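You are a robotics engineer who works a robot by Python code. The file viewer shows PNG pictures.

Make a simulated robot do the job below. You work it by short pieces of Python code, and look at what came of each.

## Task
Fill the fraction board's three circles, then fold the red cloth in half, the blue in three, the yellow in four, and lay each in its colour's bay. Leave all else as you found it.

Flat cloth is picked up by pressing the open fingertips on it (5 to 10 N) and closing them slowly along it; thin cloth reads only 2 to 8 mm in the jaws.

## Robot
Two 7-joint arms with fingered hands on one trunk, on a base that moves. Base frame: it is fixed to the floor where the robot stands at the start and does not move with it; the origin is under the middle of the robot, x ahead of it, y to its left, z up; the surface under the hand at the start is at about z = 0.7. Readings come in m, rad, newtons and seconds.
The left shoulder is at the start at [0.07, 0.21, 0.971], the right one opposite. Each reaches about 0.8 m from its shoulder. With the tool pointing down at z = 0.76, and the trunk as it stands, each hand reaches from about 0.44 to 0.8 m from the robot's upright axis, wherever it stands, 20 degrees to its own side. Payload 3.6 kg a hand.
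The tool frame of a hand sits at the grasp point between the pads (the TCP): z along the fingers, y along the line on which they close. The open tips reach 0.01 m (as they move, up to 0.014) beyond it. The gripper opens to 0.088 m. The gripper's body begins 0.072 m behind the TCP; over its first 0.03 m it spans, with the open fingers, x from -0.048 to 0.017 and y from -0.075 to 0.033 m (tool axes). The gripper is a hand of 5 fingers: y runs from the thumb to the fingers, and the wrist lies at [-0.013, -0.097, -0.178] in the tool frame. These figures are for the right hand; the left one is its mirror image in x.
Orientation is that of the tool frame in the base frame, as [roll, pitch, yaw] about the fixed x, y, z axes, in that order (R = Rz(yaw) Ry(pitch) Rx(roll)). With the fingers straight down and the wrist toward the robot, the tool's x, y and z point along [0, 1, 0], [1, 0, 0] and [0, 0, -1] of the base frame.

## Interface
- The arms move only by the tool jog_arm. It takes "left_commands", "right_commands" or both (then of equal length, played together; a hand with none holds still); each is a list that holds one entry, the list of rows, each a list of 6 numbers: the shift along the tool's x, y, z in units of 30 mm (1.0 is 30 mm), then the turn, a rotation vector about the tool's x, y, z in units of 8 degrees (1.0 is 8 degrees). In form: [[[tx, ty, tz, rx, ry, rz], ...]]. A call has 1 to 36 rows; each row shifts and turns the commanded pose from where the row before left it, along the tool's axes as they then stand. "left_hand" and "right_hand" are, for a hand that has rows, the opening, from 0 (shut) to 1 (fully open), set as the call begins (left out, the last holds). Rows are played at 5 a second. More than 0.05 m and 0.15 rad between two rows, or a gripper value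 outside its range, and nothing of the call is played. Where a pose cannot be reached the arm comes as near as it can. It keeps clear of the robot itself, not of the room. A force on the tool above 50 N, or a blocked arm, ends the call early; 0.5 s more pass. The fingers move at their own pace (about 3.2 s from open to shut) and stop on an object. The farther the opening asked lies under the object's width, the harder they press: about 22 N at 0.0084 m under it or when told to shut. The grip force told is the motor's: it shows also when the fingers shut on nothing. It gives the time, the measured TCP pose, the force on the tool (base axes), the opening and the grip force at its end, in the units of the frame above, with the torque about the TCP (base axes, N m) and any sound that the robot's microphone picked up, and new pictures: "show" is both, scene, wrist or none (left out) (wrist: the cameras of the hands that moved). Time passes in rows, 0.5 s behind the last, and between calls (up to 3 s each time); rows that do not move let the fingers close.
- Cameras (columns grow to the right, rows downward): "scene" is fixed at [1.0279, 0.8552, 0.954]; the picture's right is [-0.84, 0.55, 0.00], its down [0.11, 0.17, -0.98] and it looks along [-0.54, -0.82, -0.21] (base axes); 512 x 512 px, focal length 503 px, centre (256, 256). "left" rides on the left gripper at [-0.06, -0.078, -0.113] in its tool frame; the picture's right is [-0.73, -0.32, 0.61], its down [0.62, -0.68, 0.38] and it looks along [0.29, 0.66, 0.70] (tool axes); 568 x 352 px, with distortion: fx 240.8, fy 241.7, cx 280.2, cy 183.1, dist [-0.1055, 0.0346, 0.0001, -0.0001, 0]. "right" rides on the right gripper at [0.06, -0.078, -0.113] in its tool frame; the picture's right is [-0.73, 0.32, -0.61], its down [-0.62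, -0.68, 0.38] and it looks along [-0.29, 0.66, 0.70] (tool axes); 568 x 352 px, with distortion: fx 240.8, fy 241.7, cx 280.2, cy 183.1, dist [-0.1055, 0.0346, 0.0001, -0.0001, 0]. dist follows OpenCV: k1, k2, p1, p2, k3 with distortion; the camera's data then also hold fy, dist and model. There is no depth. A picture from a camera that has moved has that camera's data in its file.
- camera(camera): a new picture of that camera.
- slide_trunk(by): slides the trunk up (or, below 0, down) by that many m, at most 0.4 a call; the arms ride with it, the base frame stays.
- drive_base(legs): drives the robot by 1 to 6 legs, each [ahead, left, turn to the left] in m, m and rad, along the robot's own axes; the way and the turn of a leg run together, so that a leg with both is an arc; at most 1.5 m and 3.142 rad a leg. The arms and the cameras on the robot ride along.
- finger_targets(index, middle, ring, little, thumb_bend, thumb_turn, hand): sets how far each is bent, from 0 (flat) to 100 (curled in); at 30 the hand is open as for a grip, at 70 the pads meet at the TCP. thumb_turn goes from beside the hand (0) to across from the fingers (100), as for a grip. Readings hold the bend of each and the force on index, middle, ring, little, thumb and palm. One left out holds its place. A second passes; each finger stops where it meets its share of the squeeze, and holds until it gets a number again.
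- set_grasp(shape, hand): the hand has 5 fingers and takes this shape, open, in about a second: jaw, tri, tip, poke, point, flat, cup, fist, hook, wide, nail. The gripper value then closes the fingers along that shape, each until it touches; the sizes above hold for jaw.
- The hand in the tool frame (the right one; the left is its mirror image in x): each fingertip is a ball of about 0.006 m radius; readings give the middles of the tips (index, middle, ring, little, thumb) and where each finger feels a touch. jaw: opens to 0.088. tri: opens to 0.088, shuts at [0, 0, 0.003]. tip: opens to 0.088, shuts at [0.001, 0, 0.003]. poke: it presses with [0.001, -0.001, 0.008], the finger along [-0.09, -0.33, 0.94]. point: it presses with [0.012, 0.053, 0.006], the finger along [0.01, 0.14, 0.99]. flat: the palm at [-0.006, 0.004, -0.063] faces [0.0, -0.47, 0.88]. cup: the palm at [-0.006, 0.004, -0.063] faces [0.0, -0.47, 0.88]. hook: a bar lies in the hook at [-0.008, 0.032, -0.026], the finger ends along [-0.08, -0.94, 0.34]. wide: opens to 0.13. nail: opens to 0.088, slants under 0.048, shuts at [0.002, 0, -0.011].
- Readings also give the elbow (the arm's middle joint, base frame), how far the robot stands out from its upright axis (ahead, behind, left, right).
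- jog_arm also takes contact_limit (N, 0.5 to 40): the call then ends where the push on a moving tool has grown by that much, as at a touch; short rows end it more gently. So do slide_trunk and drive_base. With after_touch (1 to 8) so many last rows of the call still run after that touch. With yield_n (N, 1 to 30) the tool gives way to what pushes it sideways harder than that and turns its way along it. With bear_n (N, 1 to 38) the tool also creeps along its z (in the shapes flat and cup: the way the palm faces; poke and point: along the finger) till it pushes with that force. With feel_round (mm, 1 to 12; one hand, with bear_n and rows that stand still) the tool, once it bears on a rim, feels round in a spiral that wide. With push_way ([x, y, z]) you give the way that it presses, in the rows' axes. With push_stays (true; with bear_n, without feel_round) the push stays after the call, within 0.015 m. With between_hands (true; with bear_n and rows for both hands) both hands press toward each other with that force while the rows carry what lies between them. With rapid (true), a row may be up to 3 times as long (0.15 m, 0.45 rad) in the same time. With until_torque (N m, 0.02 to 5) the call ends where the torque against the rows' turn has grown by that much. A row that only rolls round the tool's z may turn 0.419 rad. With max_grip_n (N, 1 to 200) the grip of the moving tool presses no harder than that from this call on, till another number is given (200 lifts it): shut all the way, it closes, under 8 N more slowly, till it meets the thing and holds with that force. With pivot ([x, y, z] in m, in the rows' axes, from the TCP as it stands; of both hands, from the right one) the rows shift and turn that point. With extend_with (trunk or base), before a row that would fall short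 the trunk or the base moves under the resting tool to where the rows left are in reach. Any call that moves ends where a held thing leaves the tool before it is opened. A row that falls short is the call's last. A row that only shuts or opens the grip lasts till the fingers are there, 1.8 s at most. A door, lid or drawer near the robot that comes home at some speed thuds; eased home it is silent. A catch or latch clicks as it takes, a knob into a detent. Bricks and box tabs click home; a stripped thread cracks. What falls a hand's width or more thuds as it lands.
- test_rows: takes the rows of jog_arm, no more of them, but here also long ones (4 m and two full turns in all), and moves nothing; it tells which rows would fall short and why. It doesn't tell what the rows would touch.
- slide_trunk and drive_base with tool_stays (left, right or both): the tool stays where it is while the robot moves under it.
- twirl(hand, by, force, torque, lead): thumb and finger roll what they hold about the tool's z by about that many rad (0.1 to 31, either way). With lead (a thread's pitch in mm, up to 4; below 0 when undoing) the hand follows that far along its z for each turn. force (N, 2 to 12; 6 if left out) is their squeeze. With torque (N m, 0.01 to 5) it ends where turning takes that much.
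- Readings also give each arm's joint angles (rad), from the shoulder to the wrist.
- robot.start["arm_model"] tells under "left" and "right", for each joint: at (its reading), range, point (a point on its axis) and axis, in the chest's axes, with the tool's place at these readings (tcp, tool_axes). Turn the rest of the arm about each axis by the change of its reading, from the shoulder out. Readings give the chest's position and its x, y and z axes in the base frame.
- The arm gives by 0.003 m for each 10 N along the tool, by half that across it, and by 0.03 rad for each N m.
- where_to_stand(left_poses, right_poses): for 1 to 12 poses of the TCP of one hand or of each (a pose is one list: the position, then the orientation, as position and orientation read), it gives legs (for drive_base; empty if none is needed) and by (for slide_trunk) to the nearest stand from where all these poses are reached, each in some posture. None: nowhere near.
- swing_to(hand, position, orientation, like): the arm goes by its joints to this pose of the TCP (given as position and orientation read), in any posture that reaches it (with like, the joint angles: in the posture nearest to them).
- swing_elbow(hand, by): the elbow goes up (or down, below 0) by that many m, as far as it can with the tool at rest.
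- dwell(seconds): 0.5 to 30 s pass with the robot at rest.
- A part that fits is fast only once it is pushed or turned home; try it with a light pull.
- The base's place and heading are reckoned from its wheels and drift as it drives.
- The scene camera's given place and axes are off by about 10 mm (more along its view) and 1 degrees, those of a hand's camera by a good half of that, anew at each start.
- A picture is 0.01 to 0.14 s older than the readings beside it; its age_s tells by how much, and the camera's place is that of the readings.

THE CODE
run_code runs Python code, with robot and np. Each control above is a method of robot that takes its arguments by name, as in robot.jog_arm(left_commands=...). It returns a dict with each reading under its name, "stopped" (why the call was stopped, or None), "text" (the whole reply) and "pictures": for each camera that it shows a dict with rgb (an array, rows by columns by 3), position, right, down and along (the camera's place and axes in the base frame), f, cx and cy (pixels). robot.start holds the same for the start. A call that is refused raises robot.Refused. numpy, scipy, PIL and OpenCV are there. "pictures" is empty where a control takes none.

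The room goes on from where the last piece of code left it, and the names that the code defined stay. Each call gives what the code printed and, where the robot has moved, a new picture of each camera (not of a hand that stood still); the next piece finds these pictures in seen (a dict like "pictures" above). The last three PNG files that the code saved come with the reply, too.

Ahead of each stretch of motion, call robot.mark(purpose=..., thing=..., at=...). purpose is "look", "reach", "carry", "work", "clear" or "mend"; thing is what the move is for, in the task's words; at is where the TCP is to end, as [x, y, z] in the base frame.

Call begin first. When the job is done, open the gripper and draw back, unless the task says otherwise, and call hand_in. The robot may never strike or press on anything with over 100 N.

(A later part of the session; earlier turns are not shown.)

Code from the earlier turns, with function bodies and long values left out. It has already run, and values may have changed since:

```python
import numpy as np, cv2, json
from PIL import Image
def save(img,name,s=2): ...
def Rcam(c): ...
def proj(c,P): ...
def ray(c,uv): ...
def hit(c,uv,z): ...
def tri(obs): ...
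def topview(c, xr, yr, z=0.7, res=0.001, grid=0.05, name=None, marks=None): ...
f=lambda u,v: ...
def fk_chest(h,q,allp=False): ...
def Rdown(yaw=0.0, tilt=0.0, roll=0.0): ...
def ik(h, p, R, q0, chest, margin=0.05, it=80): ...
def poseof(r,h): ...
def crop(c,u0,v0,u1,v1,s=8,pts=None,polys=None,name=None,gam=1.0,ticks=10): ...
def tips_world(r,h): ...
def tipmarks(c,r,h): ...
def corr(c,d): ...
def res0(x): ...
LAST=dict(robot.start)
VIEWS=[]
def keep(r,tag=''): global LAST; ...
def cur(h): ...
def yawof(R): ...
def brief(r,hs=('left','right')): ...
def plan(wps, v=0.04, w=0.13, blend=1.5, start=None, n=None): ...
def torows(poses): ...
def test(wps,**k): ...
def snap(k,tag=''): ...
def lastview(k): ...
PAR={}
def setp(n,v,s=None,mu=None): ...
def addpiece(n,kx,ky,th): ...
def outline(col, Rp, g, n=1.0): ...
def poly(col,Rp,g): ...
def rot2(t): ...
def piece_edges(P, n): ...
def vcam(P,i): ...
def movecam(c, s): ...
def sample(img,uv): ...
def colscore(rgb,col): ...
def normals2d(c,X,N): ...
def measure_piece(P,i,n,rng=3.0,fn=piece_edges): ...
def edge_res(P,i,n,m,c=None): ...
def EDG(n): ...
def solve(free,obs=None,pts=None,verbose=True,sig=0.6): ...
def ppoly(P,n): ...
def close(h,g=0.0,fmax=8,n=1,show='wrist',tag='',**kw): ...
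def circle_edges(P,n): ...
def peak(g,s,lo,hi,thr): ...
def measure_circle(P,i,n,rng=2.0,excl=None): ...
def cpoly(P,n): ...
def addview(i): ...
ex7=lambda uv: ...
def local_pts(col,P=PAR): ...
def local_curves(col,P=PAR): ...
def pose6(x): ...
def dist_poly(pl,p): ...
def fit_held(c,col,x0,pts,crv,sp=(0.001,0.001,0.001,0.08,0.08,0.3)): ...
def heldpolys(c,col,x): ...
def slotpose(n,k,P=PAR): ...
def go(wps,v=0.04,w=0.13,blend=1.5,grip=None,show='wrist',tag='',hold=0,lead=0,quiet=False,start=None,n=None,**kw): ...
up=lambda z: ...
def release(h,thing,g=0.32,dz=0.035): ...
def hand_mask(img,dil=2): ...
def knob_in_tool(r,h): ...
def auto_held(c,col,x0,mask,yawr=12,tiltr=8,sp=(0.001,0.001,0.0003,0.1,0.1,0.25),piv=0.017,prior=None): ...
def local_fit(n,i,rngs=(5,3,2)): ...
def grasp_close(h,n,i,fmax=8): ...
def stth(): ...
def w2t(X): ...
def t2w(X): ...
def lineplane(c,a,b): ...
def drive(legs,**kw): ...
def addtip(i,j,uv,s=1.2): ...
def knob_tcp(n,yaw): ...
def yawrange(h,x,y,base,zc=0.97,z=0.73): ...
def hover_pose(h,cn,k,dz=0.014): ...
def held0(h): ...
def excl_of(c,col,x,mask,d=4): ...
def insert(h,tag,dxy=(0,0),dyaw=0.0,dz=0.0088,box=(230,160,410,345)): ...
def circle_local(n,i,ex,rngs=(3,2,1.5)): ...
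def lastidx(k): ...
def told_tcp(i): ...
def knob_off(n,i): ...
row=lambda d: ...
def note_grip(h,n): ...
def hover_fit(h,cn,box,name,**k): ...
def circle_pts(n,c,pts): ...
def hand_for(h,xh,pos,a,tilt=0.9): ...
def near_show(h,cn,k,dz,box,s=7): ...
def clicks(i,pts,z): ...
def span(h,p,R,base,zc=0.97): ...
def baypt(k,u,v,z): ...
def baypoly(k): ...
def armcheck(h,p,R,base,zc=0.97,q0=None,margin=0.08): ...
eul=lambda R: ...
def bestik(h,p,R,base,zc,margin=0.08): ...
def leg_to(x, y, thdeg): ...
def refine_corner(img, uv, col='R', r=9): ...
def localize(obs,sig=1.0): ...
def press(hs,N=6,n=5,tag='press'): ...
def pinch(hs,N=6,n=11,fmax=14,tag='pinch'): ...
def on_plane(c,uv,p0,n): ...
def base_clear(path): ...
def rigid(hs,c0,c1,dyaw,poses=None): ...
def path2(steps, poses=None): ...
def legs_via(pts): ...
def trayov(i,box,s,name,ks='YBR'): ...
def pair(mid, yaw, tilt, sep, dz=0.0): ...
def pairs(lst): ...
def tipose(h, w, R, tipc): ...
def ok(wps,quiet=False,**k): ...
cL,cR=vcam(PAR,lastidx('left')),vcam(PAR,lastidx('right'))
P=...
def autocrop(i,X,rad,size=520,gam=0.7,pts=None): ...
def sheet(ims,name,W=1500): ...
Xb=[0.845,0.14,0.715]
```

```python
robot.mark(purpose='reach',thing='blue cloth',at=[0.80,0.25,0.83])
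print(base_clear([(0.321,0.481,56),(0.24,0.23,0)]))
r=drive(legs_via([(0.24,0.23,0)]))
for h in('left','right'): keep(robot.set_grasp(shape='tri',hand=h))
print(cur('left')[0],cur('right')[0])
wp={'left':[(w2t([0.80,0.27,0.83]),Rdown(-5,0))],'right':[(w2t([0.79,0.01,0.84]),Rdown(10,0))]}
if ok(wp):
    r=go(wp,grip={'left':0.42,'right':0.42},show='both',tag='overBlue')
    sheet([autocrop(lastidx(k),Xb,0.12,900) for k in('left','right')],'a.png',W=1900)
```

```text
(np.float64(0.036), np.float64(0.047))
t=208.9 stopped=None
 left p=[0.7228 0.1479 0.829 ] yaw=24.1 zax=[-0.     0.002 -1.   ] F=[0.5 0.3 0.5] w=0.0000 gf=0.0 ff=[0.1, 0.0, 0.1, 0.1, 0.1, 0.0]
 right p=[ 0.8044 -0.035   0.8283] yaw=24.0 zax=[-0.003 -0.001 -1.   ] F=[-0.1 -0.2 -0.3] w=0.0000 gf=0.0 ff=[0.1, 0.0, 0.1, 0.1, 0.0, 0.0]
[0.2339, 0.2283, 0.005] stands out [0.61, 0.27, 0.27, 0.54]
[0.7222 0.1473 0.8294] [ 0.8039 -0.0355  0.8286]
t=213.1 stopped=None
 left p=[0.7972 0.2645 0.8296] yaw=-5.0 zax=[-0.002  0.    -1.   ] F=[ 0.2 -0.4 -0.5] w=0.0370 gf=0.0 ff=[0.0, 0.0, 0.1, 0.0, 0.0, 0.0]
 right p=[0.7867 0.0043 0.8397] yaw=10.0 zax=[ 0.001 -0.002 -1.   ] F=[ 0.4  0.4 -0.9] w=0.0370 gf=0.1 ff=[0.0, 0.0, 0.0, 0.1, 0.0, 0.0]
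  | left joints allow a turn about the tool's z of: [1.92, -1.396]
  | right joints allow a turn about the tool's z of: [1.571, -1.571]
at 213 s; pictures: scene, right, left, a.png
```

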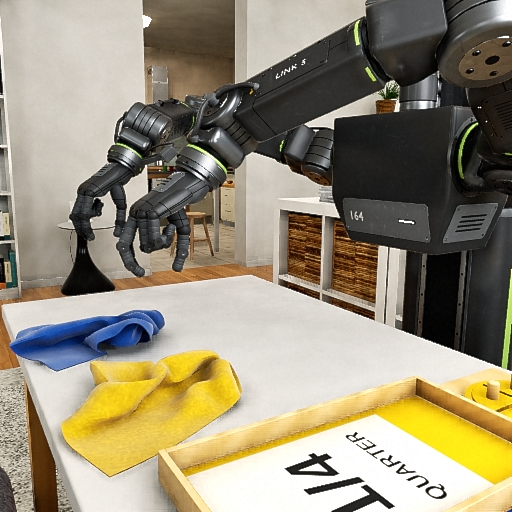

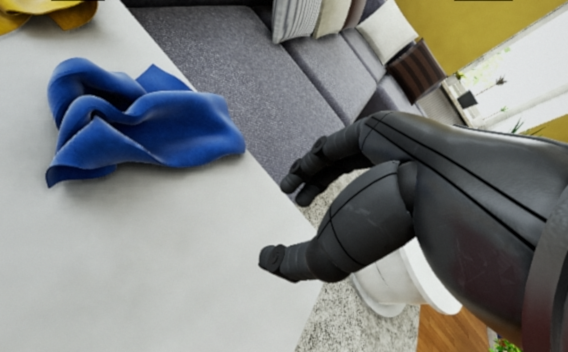

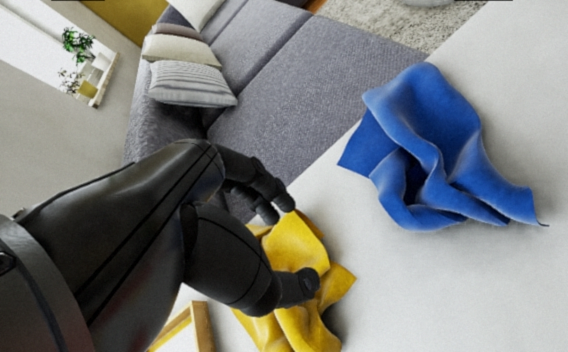

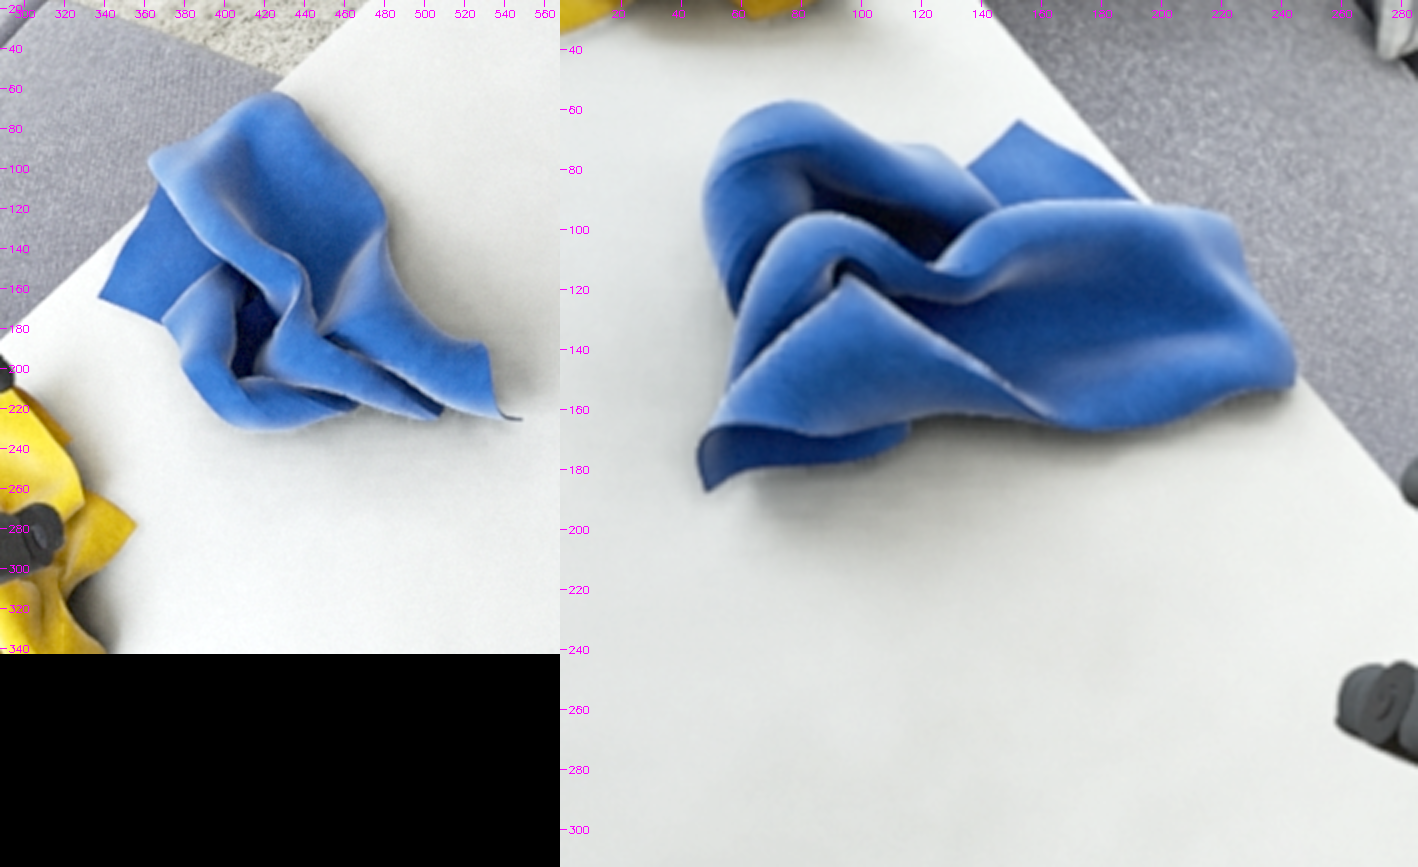

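```python
iL,iR=lastidx('left'),lastidx('right')
cS=vcam(PAR,lastidx('scene'))
for n,a,b in (('A',(337.5,164.5),(152.5,64)),('C',(549,225.5),(48.5,187))):
    print(n,*tri([(vcam(PAR,iL),a),(vcam(PAR,iR),b)]))
print('A scene',hit(cS,(57,370.5),0.702), 'Yc scene',hit(cS,(110,477),0.702))
print('A from 26',hit(vcam(PAR,26),(40,3),0.702),'A from 69',hit(vcam(PAR,69),(183,139),0.702))
print(tri([(vcam(PAR,84),(222,126.5)),(vcam(PAR,61),(146,73)),(vcam(PAR,69),(279,59))]))
sheet([crop(vcam(PAR,iL),325,70,470,240,5,gam=0.6),crop(cS,40,305,170,380,6,gam=0.6)],'a.png',W=1600)
```

```text
A [0.9137 0.2225 0.7044] [array([-0.3, -0.4]), array([-0.4,  0.2])]
C [0.7402 0.1429 0.7114] [array([-0.2, -0.1]), array([-0.2,  0.1])]
A scene [0.9192 0.2211 0.702 ] Yc scene [0.9301 0.4681 0.702 ]
A from 26 [0.9209 0.2214 0.702 ] A from 69 [0.9107 0.2176 0.702 ]
(array([0.7416, 0.138 , 0.7101]), [array([-0.1, -0.6]), array([-0.9,  1.2]), array([-1.2, -0. ])])
at 213 s; pictures: a.png
```

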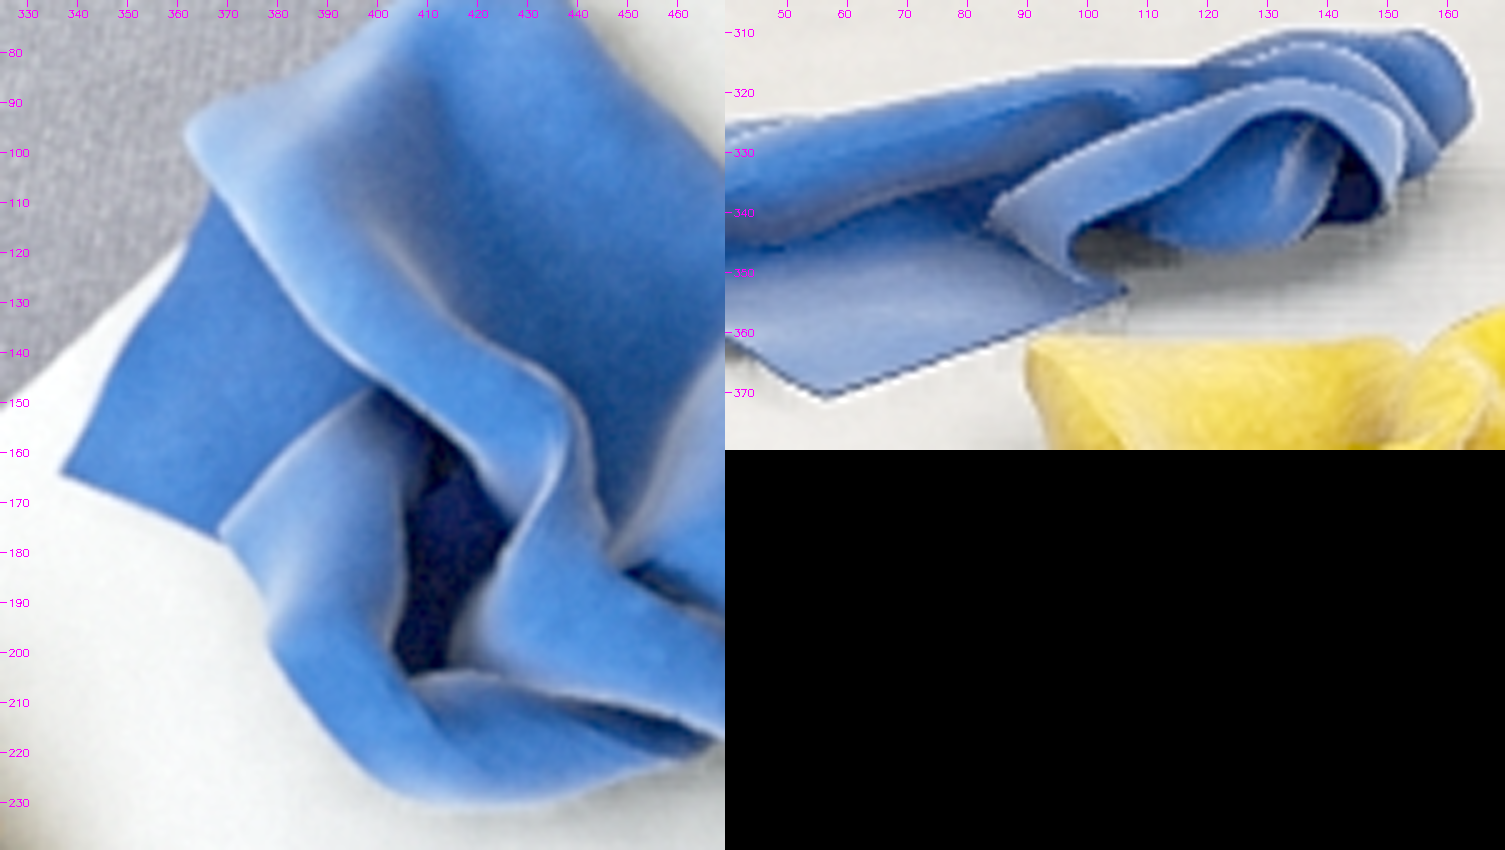

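```python
A=np.array([0.919,0.2205,0.702]); C=np.array([0.7416,0.139,0.710])
localize([(iL,A,np.array([337,164.5])),(iR,A,np.array([152.5,64])),(iL,C,np.array([549,225.5])),(iR,C,np.array([48.5,187]))],sig=1.5)
cL,cR=vcam(PAR,iL),vcam(PAR,iR)
print('ridge2 tip',*tri([(cL,(368,176)),(cS,(90,342))]))
print('foldback',hit(cS,(106.5,353),0.703))
print('ridge1 tip',*tri([(cL,(361.5,96)),(cS,(10,345))]))
print('A',*tri([(cL,(337,164.5)),(cR,(152.5,64))]))
Image.fromarray(np.hstack([topview(c,(0.82,0.96),(0.12,0.26),z=0.703,res=0.0003,grid=0.02) for c in (cL,cR,cS)])).save('a.png')
```

```text
st5 [0.0038 0.0021 0.0025] res [-1.  -0.2  0.4 -0.1 -0.   0.3 -0.   0.7  0.1 -0.2 -0. ]
ridge2 tip [0.8687 0.2017 0.7211] [array([-1.7, -4.2]), array([3.3, 1.6])]
foldback [0.8508 0.1972 0.703 ]
ridge1 tip [0.9595 0.1374 0.7159] [array([-0.2, -0.4]), array([0.3, 0.3])]
A [0.9161 0.2192 0.7038] [array([-0.2, -0.3]), array([-0.3,  0.2])]
at 213 s; pictures: a.png
```

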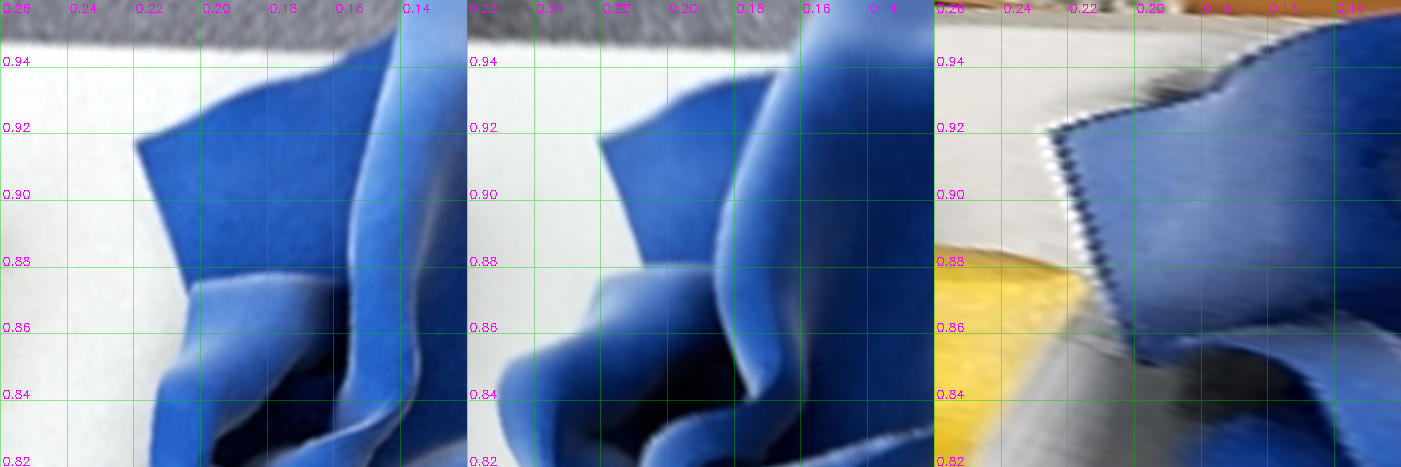

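```python
print(LAST['left_fingertips'])
A=np.array([0.9175,0.2205,0.702]); e1=np.array([-0.94,-0.34,0]); e2=np.array([0.34,-0.94,0])
tl=np.array(LAST['left_fingertips']); RA=Rdown(20,1.5)
midy=((tl[0,1]+tl[1,1])/2+tl[4,1])/2; print('half',((tl[0,1]+tl[1,1])/2-tl[4,1])/2,midy)
def pinchpose(h,W,R,z):
    t=np.array(LAST[h+'_fingertips']); m=np.array([0,((t[0,1]+t[1,1])/2+t[4,1])/2,0]); p=w2t(W)-R@m; p[2]=z; return p
WA=A+0.027*e1+0.012*e2
pA=pinchpose('left',WA,RA,0.7135)
robot.mark(purpose='reach',thing='blue cloth',at=list(pA))
wp={'left':[(pA-0.012*e1+up(0.06),RA),(pA-0.008*e1+up(0.028),RA)]}
if ok({'left':wp['left']+[(pA-up(0.005),RA)]}):
    r=go(wp,v=[0.035,0.02],show='both',tag='overA')
    c=vcam(PAR,lastidx('left')); T=np.array([t2w(pA+RA@t) for t in tl[[0,1,4]]]); T[:,2]=0.702
    crop(c,240,170,440,352,5,pts=[proj(c,t) for t in T]+[proj(c,A)],name='a.png',gam=0.7); print(T)
```

```text
[[-0.0069, 0.0238, 0.0026], [0.0073, 0.0248, 0.0026], [0.0214, -0.0064, -0.0456], [0.0305, -0.0074, -0.0514], [-0.0003, -0.0247, 0.0017]]
half 0.0245 -0.0001999999999999988
t=215.1 stopped=None
 left p=[0.9002 0.1983 0.7422] yaw=20.0 zax=[ 0.027  0.008 -1.   ] F=[1.  0.3 0.3] w=0.0370 gf=0.0 ff=[0.1, 0.1, 0.0, 0.0, 0.1, 0.1]
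  | left joints allow a turn about the tool's z of: [1.571, -0.349]
[[0.9212 0.2018 0.702 ]
 [0.9172 0.2155 0.702 ]
 [0.8734 0.1913 0.702 ]]
at 215 s; pictures: scene, left, a.png
```

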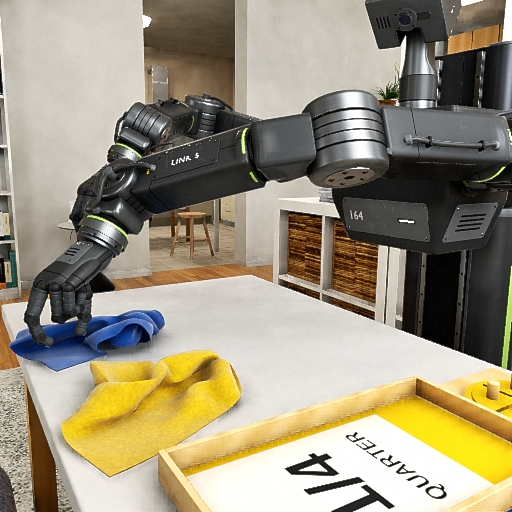

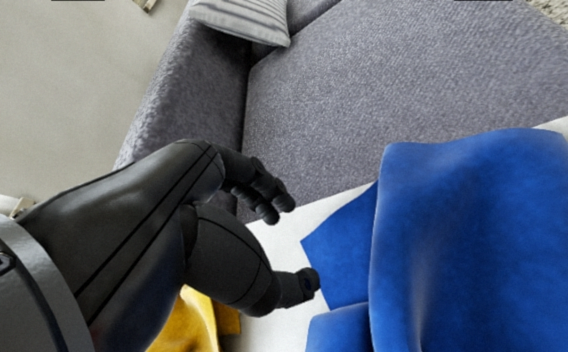

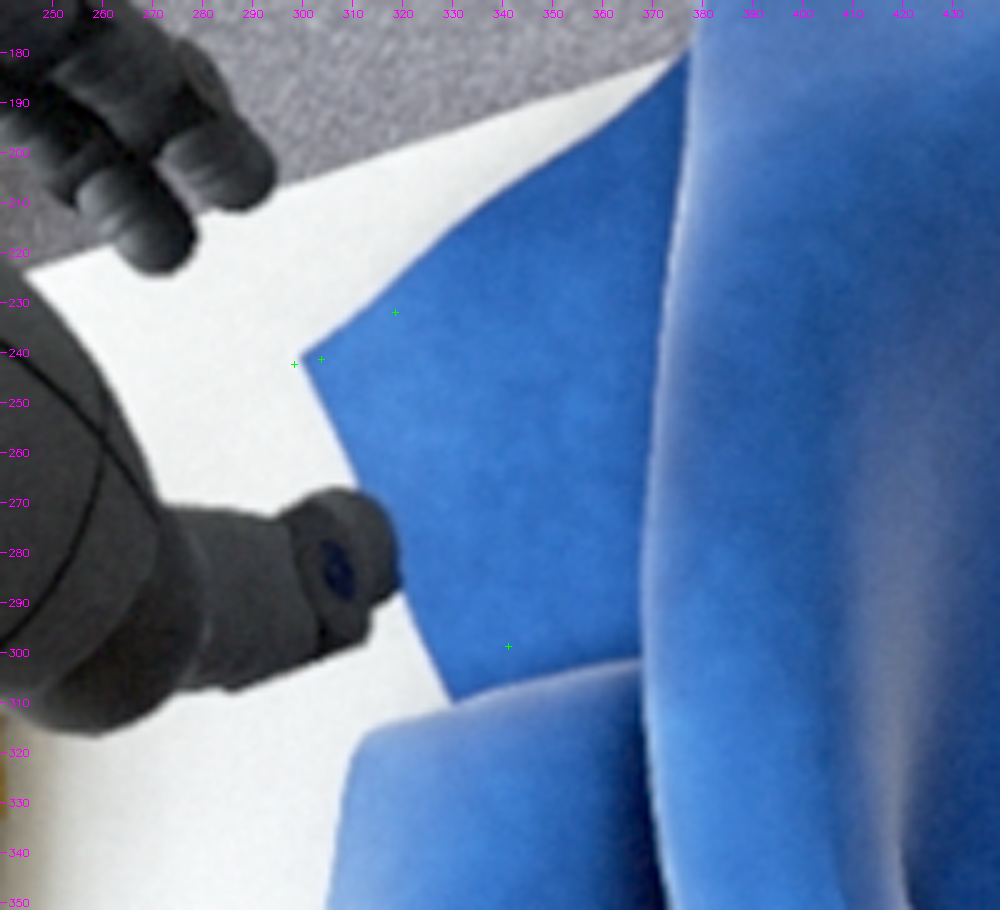

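```python
pA=pA+0.001*e2
r=go({'left':[(pA-0.003*e1+up(0.010),RA),(pA,RA)]},v=0.01,show=None,blend=1.0)
r=press(['left'])
print(r['left_fingertips'])
r=pinch(['left'],n=9)
snap('right')
sheet([crop(vcam(PAR,lastidx('left')),220,150,420,330,4,gam=0.7),crop(vcam(PAR,lastidx('scene')),0,290,180,390,4,gam=0.7),crop(vcam(PAR,lastidx('right')),30,20,260,200,3,gam=0.7)],'a.png',W=1600)
```

```text
t=216.3 stopped=None
 left p=[0.8923 0.1966 0.714 ] yaw=20.0 zax=[ 0.027  0.007 -1.   ] F=[0.5 0.  0.6] w=0.0370 gf=0.0 ff=[0.0, 0.0, 0.1, 0.0, 0.0, 0.1]
  | left joints allow a turn about the tool's z of: [1.745, -0.524]
t=217.6 stopped=None
 left p=[0.8918 0.1961 0.7108] yaw=20.0 zax=[ 0.024  0.006 -1.   ] F=[ 0.8 -0.1  8. ] w=0.0370 gf=0.1 ff=[0.1, 0.1, 0.1, 0.0, 0.1, 0.1]
  | left joints allow a turn about the tool's z of: [1.745, -0.524]
[[-0.0069, 0.0238, 0.0026], [0.0073, 0.0248, 0.0026], [0.0214, -0.0064, -0.0456], [0.0305, -0.0074, -0.0514], [-0.0003, -0.0247, 0.0017]]
t=221.4 stopped=None
 left p=[0.8918 0.1964 0.7088] yaw=20.0 zax=[ 0.028  0.005 -1.   ] F=[1.2 0.5 5.6] w=0.0000 gf=14.4 ff=[0.1, 0.0, 0.0, 0.1, 0.0, 0.0]
  | left joints allow a turn about the tool's z of: [1.745, -0.524]
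left [[-0.0081, -0.0028, 0.0021], [0.0085, -0.0071, -0.0004], [0.0211, -0.0038, -0.0548], [0.0306, -0.0044, -0.0592], [-0.0009, 0.0034, -0.0004]]
at 221 s; pictures: scene, left, a.png
```

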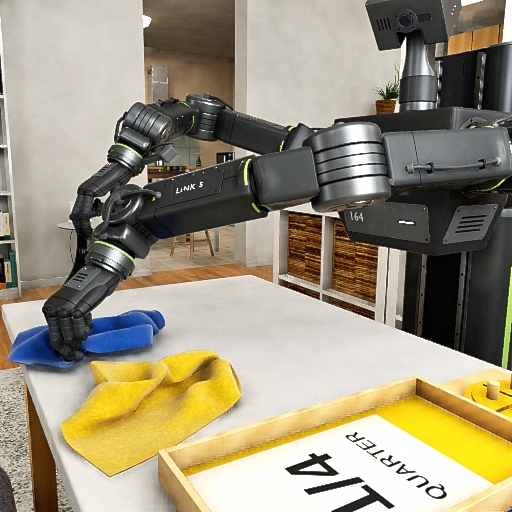

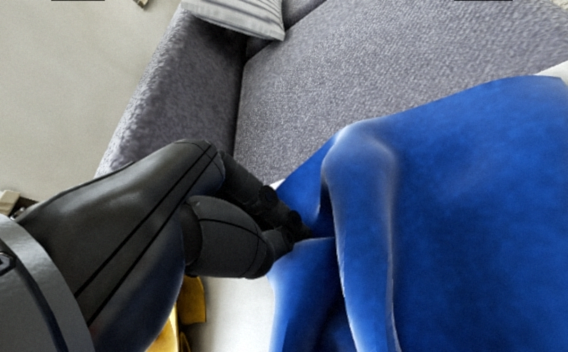

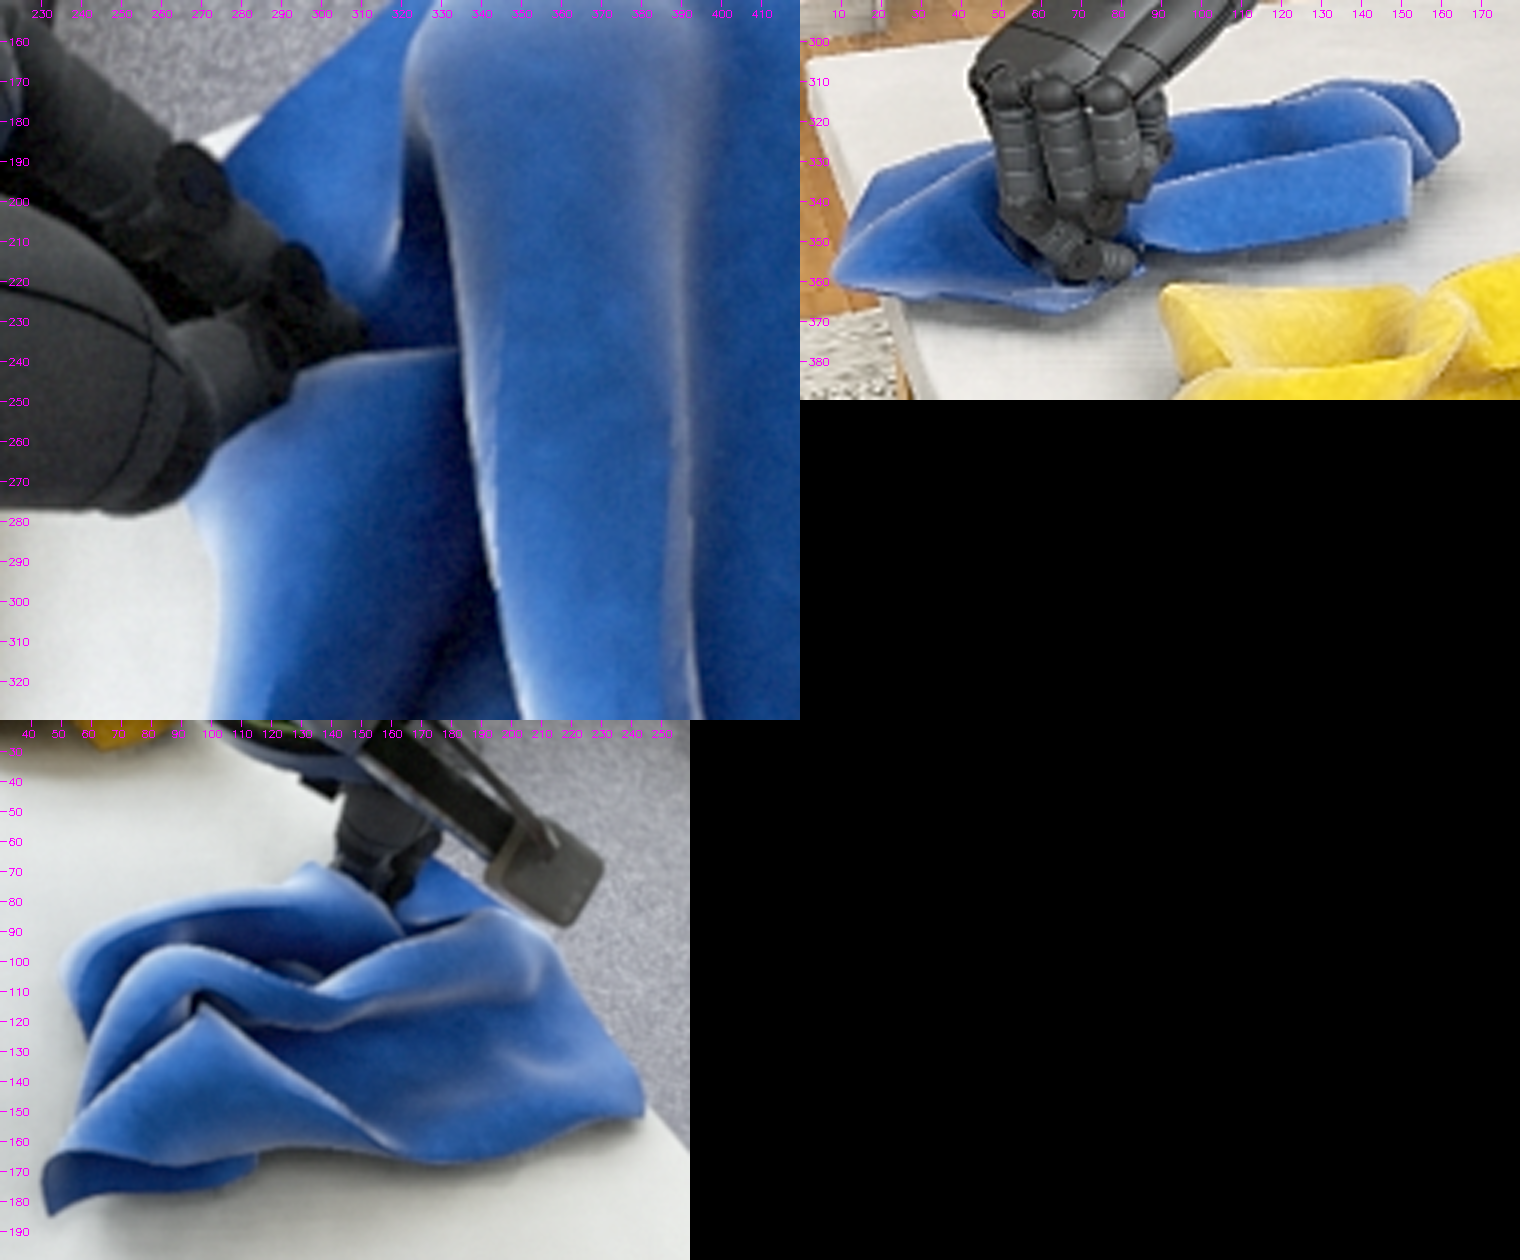

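```python
p,R=cur('left')
robot.mark(purpose='work',thing='blue cloth',at=list(p+up(0.035)))
r=go({'left':[(p+[-0.005,0,0.035],R)]},v=0.007,show='both',tag='liftA'); print(r['left_fingertips'])
snap('right')
sheet([crop(vcam(PAR,lastidx('left')),220,150,420,330,3,gam=0.7),crop(vcam(PAR,lastidx('scene')),0,280,180,390,4,gam=0.7),crop(vcam(PAR,lastidx('right')),30,0,260,200,3,gam=0.7)],'a.png',W=1600)
```

```text
t=223.5 stopped=None
 left p=[0.8869 0.196  0.7414] yaw=20.0 zax=[ 0.026  0.007 -1.   ] F=[ 0.5  0.4 -0.1] w=0.0000 gf=3.7 ff=[0.1, 0.0, 0.0, 0.0, 0.1, 0.1]
  | left joints allow a turn about the tool's z of: [1.745, -0.524]
[[-0.0086, 0.0009, 0.0033], [0.0085, -0.0071, -0.0004], [0.0213, -0.0046, -0.0509], [0.0301, -0.0062, -0.0556], [-0.0004, 0.0022, 0.0001]]
at 224 s; pictures: scene, left, a.png
```

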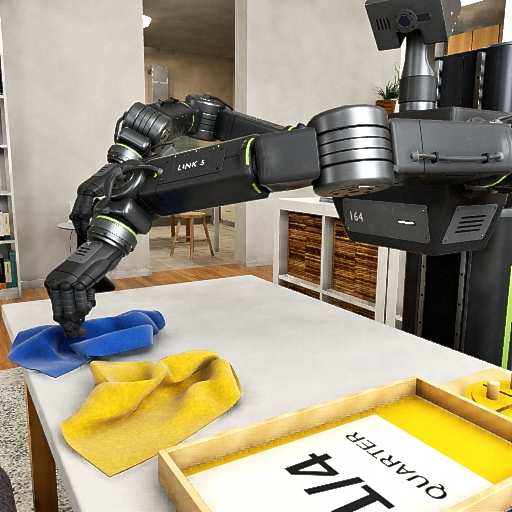

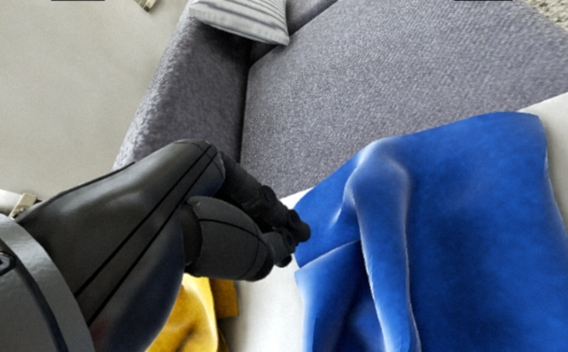

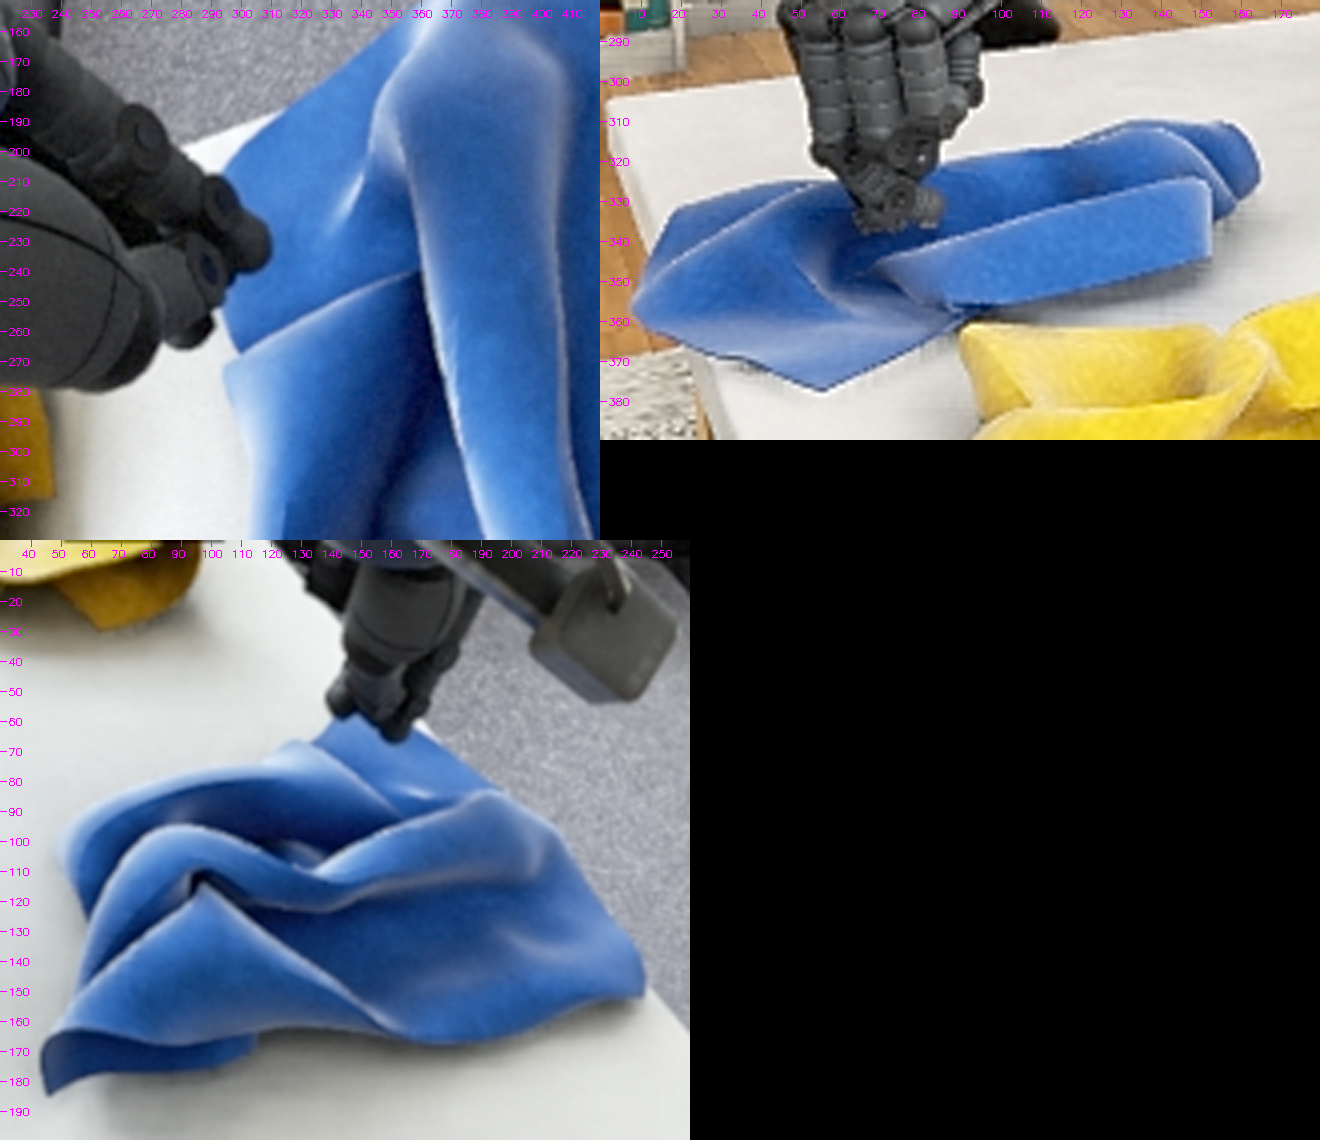

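```python
cL,cR=vcam(PAR,iL),vcam(PAR,iR)
for n,a,b in (('T',(549,225.5),(48.5,187)),('T2',(539,223),(52,165)),('peak',(531,189),(88,169)),('ridge3end',(507,223),(57,150)),('apex',(453,184),(96,116))):
    print(n,*tri([(cL,a),(cR,b)]))
print(tri([(vcam(PAR,84),(216,104)),(vcam(PAR,61),(167,58)),(vcam(PAR,69),(254,46))]))
cRn=vcam(PAR,lastidx('right'))
sheet([crop(cRn,30,130,140,200,7,gam=0.5),crop(cL,470,160,568,240,7,gam=0.6),crop(vcam(PAR,84),185,85,240,140,10,gam=0.5),crop(vcam(PAR,61),130,35,195,85,10,gam=0.5)],'a.png',W=1500)
```

```text
T [0.7418 0.1392 0.7114] [array([-0.2, -0.1]), array([-0.2,  0.1])]
T2 [0.7477 0.1462 0.7292] [array([-4.2, -4.1]), array([-5. ,  1.7])]
peak [0.765  0.1304 0.729 ] [array([-2.6, -2.5]), array([-2.8,  1.3])]
ridge3end [0.7586 0.1571 0.725 ] [array([-3.4, -3.9]), array([-4.7,  1.6])]
apex [0.7971 0.1626 0.7397] [array([-0.9, -1.1]), array([-1.3,  0.5])]
(array([0.7646, 0.1286, 0.7272]), [array([-3.8, -1.9]), array([0.7, 2.4]), array([1.8, 2. ])])
at 224 s; pictures: a.png
```

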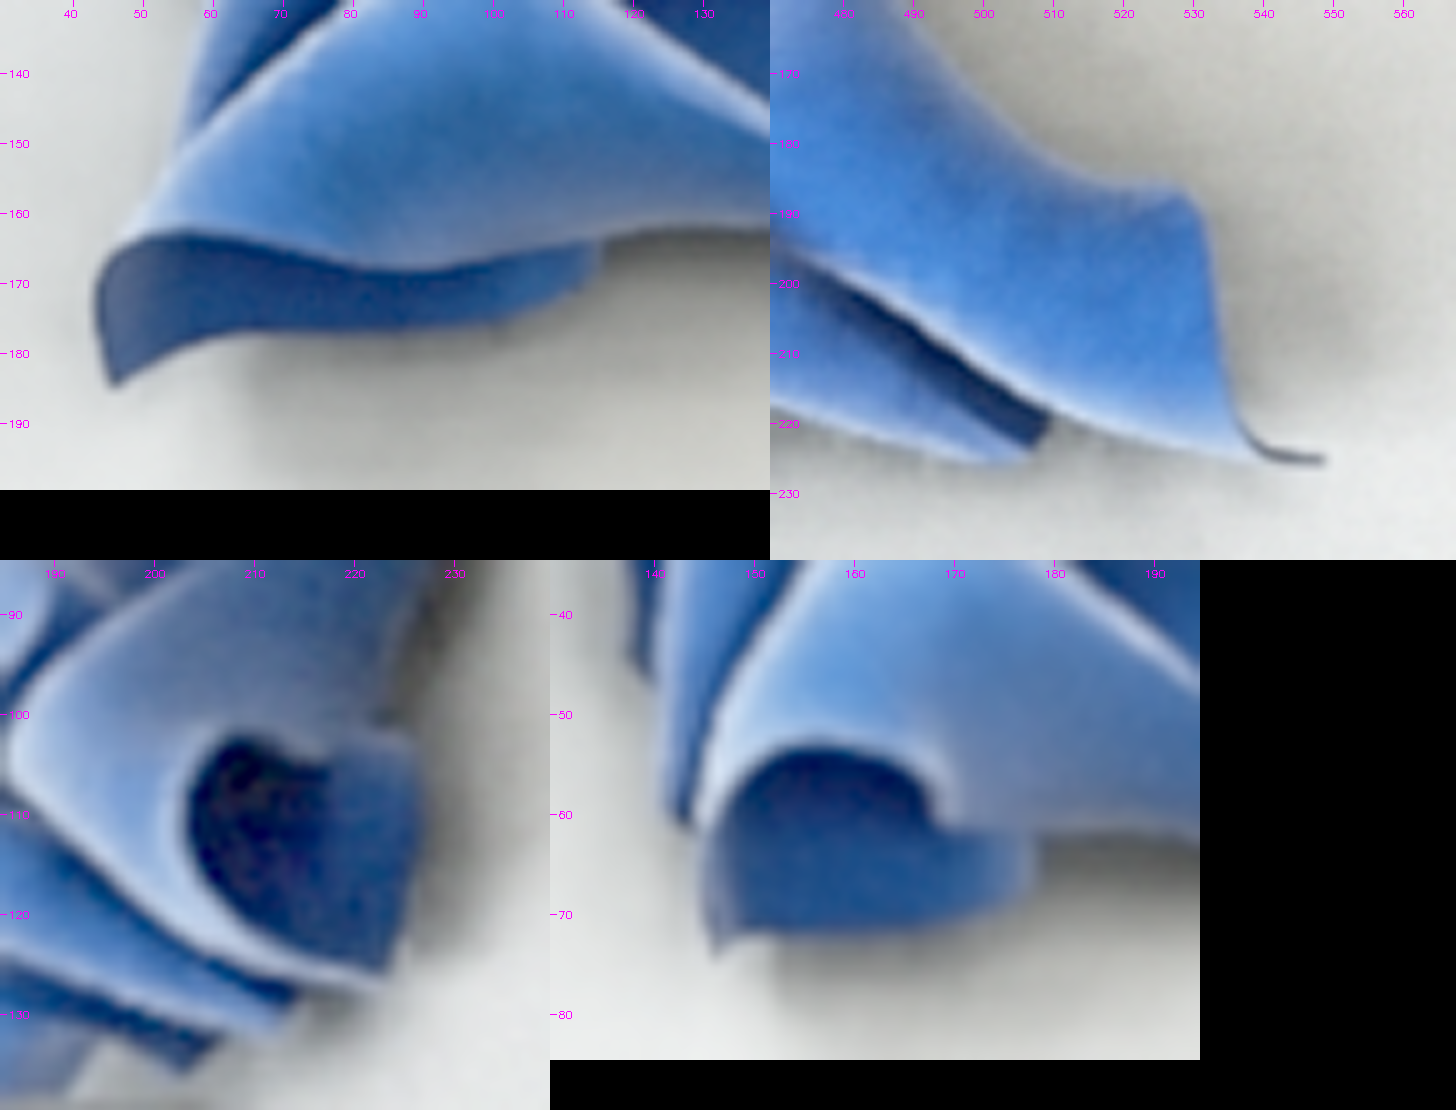

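```python
Cg=np.array([0.750,0.141,0.715]); RC=Rdown(78,0)
robot.mark(purpose='reach',thing='blue cloth',at=list(w2t(Cg)))
r=keep(robot.set_grasp(shape='tip',hand='right')); print(r['right_fingertips'])
pl_,Rl_=cur('left')
wp={'right':[(w2t([0.76,0.08,0.80]),Rdown(50,0)),(w2t(Cg+[-0.004,0,0.045]),RC)],'left':[(w2t([0.85,0.25,0.80]),Rdown(0,0)),(w2t([0.72,0.34,0.83]),Rdown(-25,0))]}
if ok({'right':wp['right']+[(w2t(Cg),RC)],'left':wp['left']+[wp['left'][-1]]}):
    r=go(wp,grip={'right':0.25,'left':0.45},show='both',tag='overC'); print(r['right_fingertips'])
    sheet([autocrop(lastidx(k),[0.755,0.14,0.725],0.045,750,gam=0.6,pts=[Cg,[0.7418,0.139,0.711]]) for k in('left','right')],'a.png',W=1900)
```

```text
[[-0.0001, 0.0455, 0.0041], [-0.007, -0.0028, -0.037], [-0.0211, -0.0051, -0.0455], [-0.0304, -0.0074, -0.0522], [-0.0005, -0.0502, 0.0019]]
t=228.2 stopped=None
 right p=[0.7414 0.138  0.7601] yaw=77.9 zax=[-0.    -0.002 -1.   ] F=[-1.1  0.1 -0.5] w=0.0222 gf=0.1 ff=[0.1, 0.0, 0.0, 0.0, 0.1, 0.0]
 left p=[0.7159 0.3383 0.8303] yaw=-25.0 zax=[-0.002  0.005 -1.   ] F=[1.  0.3 0. ] w=0.0385 gf=0.0 ff=[0.1, 0.0, 0.0, 0.1, 0.0, 0.0]
  | left joints allow a turn about the tool's z of: [1.92, -2.094]
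  | right joints allow a turn about the tool's z of: [0.349, -1.047]
[[0.0005, 0.0161, 0.0026], [-0.0082, -0.0027, -0.0403], [-0.0211, -0.0051, -0.0455], [-0.0305, -0.0067, -0.0521], [-0.0004, -0.018, 0.0018]]
at 228 s; pictures: scene, right, left, a.png
```

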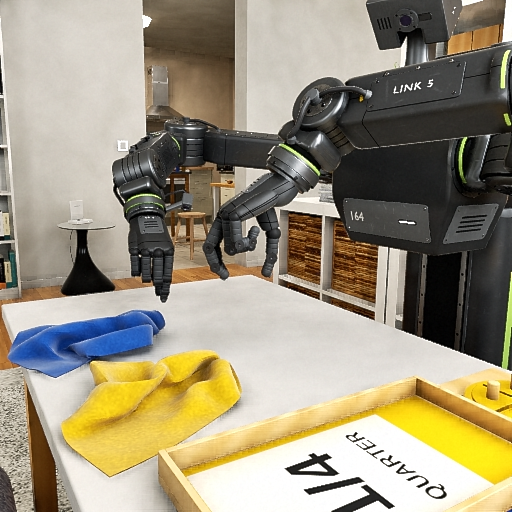

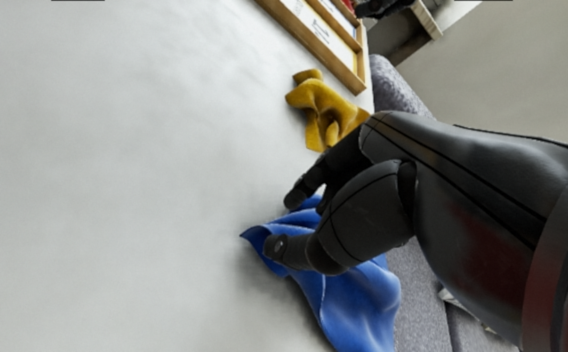

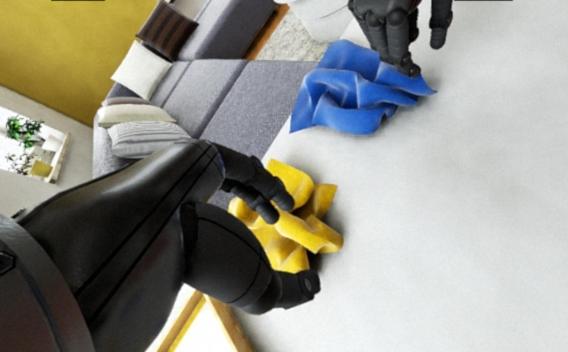

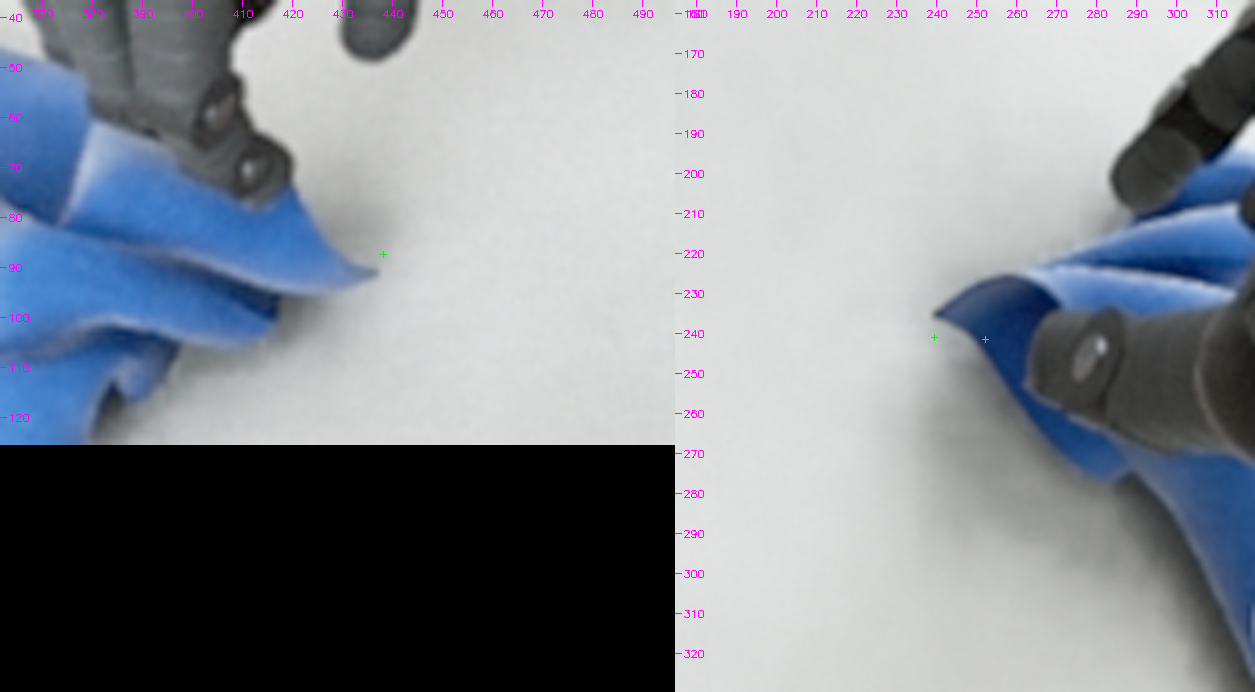

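```python
iR2=lastidx('right'); iL2=lastidx('left'); iR1=[i for i,v in enumerate(VIEWS) if v['cam']=='right' and i<iR2][-1]
c1,c2,c3=vcam(PAR,iR1),vcam(PAR,iR2),vcam(PAR,iL2)
print('T',*tri([(c1,(45.8,185)),(c2,(239.5,235)),(c3,(437,91))]))
def curve3(ca,pa,cb,pb,n=8):
    # for points along polyline pa in view a, find the best matching point on polyline pb in view b
    def dens(p,m):
        p=np.array(p,float); s=np.r_[0,np.cumsum(np.linalg.norm(np.diff(p,axis=0),axis=1))]; t=np.linspace(0,s[-1],m); return np.stack([np.interp(t,s,p[:,0]),np.interp(t,s,p[:,1])],1)
    out=[]
    for a in dens(pa,n):
        best=min(((np.abs(np.array(e)).sum(),X) for X,e in (tri([(ca,a),(cb,b)]) for b in dens(pb,120))),key=lambda z:z[0]); out.append(np.r_[best[1],best[0]])
    return np.array(out)
print('upper'); print(curve3(c2,[(239.5,235),(246,229.5),(252,226),(258,225),(264,226.5),(270,233)],c1,[(45.8,185),(43.3,175),(44,168),(48,164),(56,162.7),(66,164),(80,167.5),(90,168)]))
print('lower'); print(curve3(c2,[(239.5,235),(247,238.5),(252,243),(260,254),(270,268),(281,277)],c1,[(45.8,185),(52,181),(60,177.5),(70,177),(90,177),(102,175),(112,171),(115,166)]))
print('ridge3 end',*tri([(c2,(263,224.5)),(c3,(417,100))]))
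```

```text
T [0.7416 0.1428 0.7097] [array([-1.4, -0.5]), array([0.1, 1.4]), array([-0. ,  0.1])]
upper
[[0.7442 0.1467 0.703  0.    ]
 [0.7873 0.1926 0.6116 0.    ]
 [0.7476 0.1527 0.7069 0.    ]
 [0.7515 0.157  0.7056 0.    ]
 [0.7531 0.1563 0.7109 2.2   ]
 [0.7501 0.1498 0.7251 2.5   ]
 [0.7462 0.1426 0.7386 0.    ]
 [0.7392 0.1323 0.756  0.    ]]
lower
[[0.7424 0.1439 0.7072 3.3   ]
 [0.7387 0.1345 0.7296 1.7   ]
 [0.7537 0.1407 0.711  0.3   ]
 [0.7592 0.1371 0.7109 0.    ]
 [0.7629 0.1326 0.7142 0.3   ]
 [0.7675 0.1285 0.7155 0.    ]
 [0.7714 0.1249 0.719  0.    ]
 [0.7756 0.1219 0.7223 0.    ]]
ridge3 end [0.7562 0.1585 0.7125] [array([-0.9, -0.2]), array([-0.6, -0.3])]
at 228 s; pictures: none, as the robot has not moved
```

```python
Cg=np.array([0.7495,0.1465,0.7155])
for yw in (95,90,85):
    RC=Rdown(yw,0); tc=np.array([0,-0.001,0.0025])
    wp={'right':[(tipose('right',Cg+[-0.002,0,0.022],RC,tc),RC),(tipose('right',Cg,RC,tc),RC)]}
    if ok(wp,v=0.01): break
print(yw)
r=go(wp,v=0.01,grip={'right':0.21},show='both',tag='atC'); print(t2w(tips_world(r,'right')[0]),t2w(tips_world(r,'right')[4]))
snap('left')
sheet([autocrop(lastidx(k),[0.755,0.145,0.72],0.035,600,gam=0.6) for k in('left','right','scene')],'a.png',W=1900)
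```

```text
95
t=230.2 stopped=None
 right p=[0.7448 0.1459 0.7187] yaw=95.0 zax=[-0.     0.002 -1.   ] F=[0.  0.9 0.4] w=0.0204 gf=0.1 ff=[0.1, 0.0, 0.1, 0.0, 0.0, 0.0]
  | right joints allow a turn about the tool's z of: [0.524, -0.873]
[0.7468 0.1629 0.7153] [0.7506 0.133  0.716 ]
at 230 s; pictures: scene, right, a.png
```

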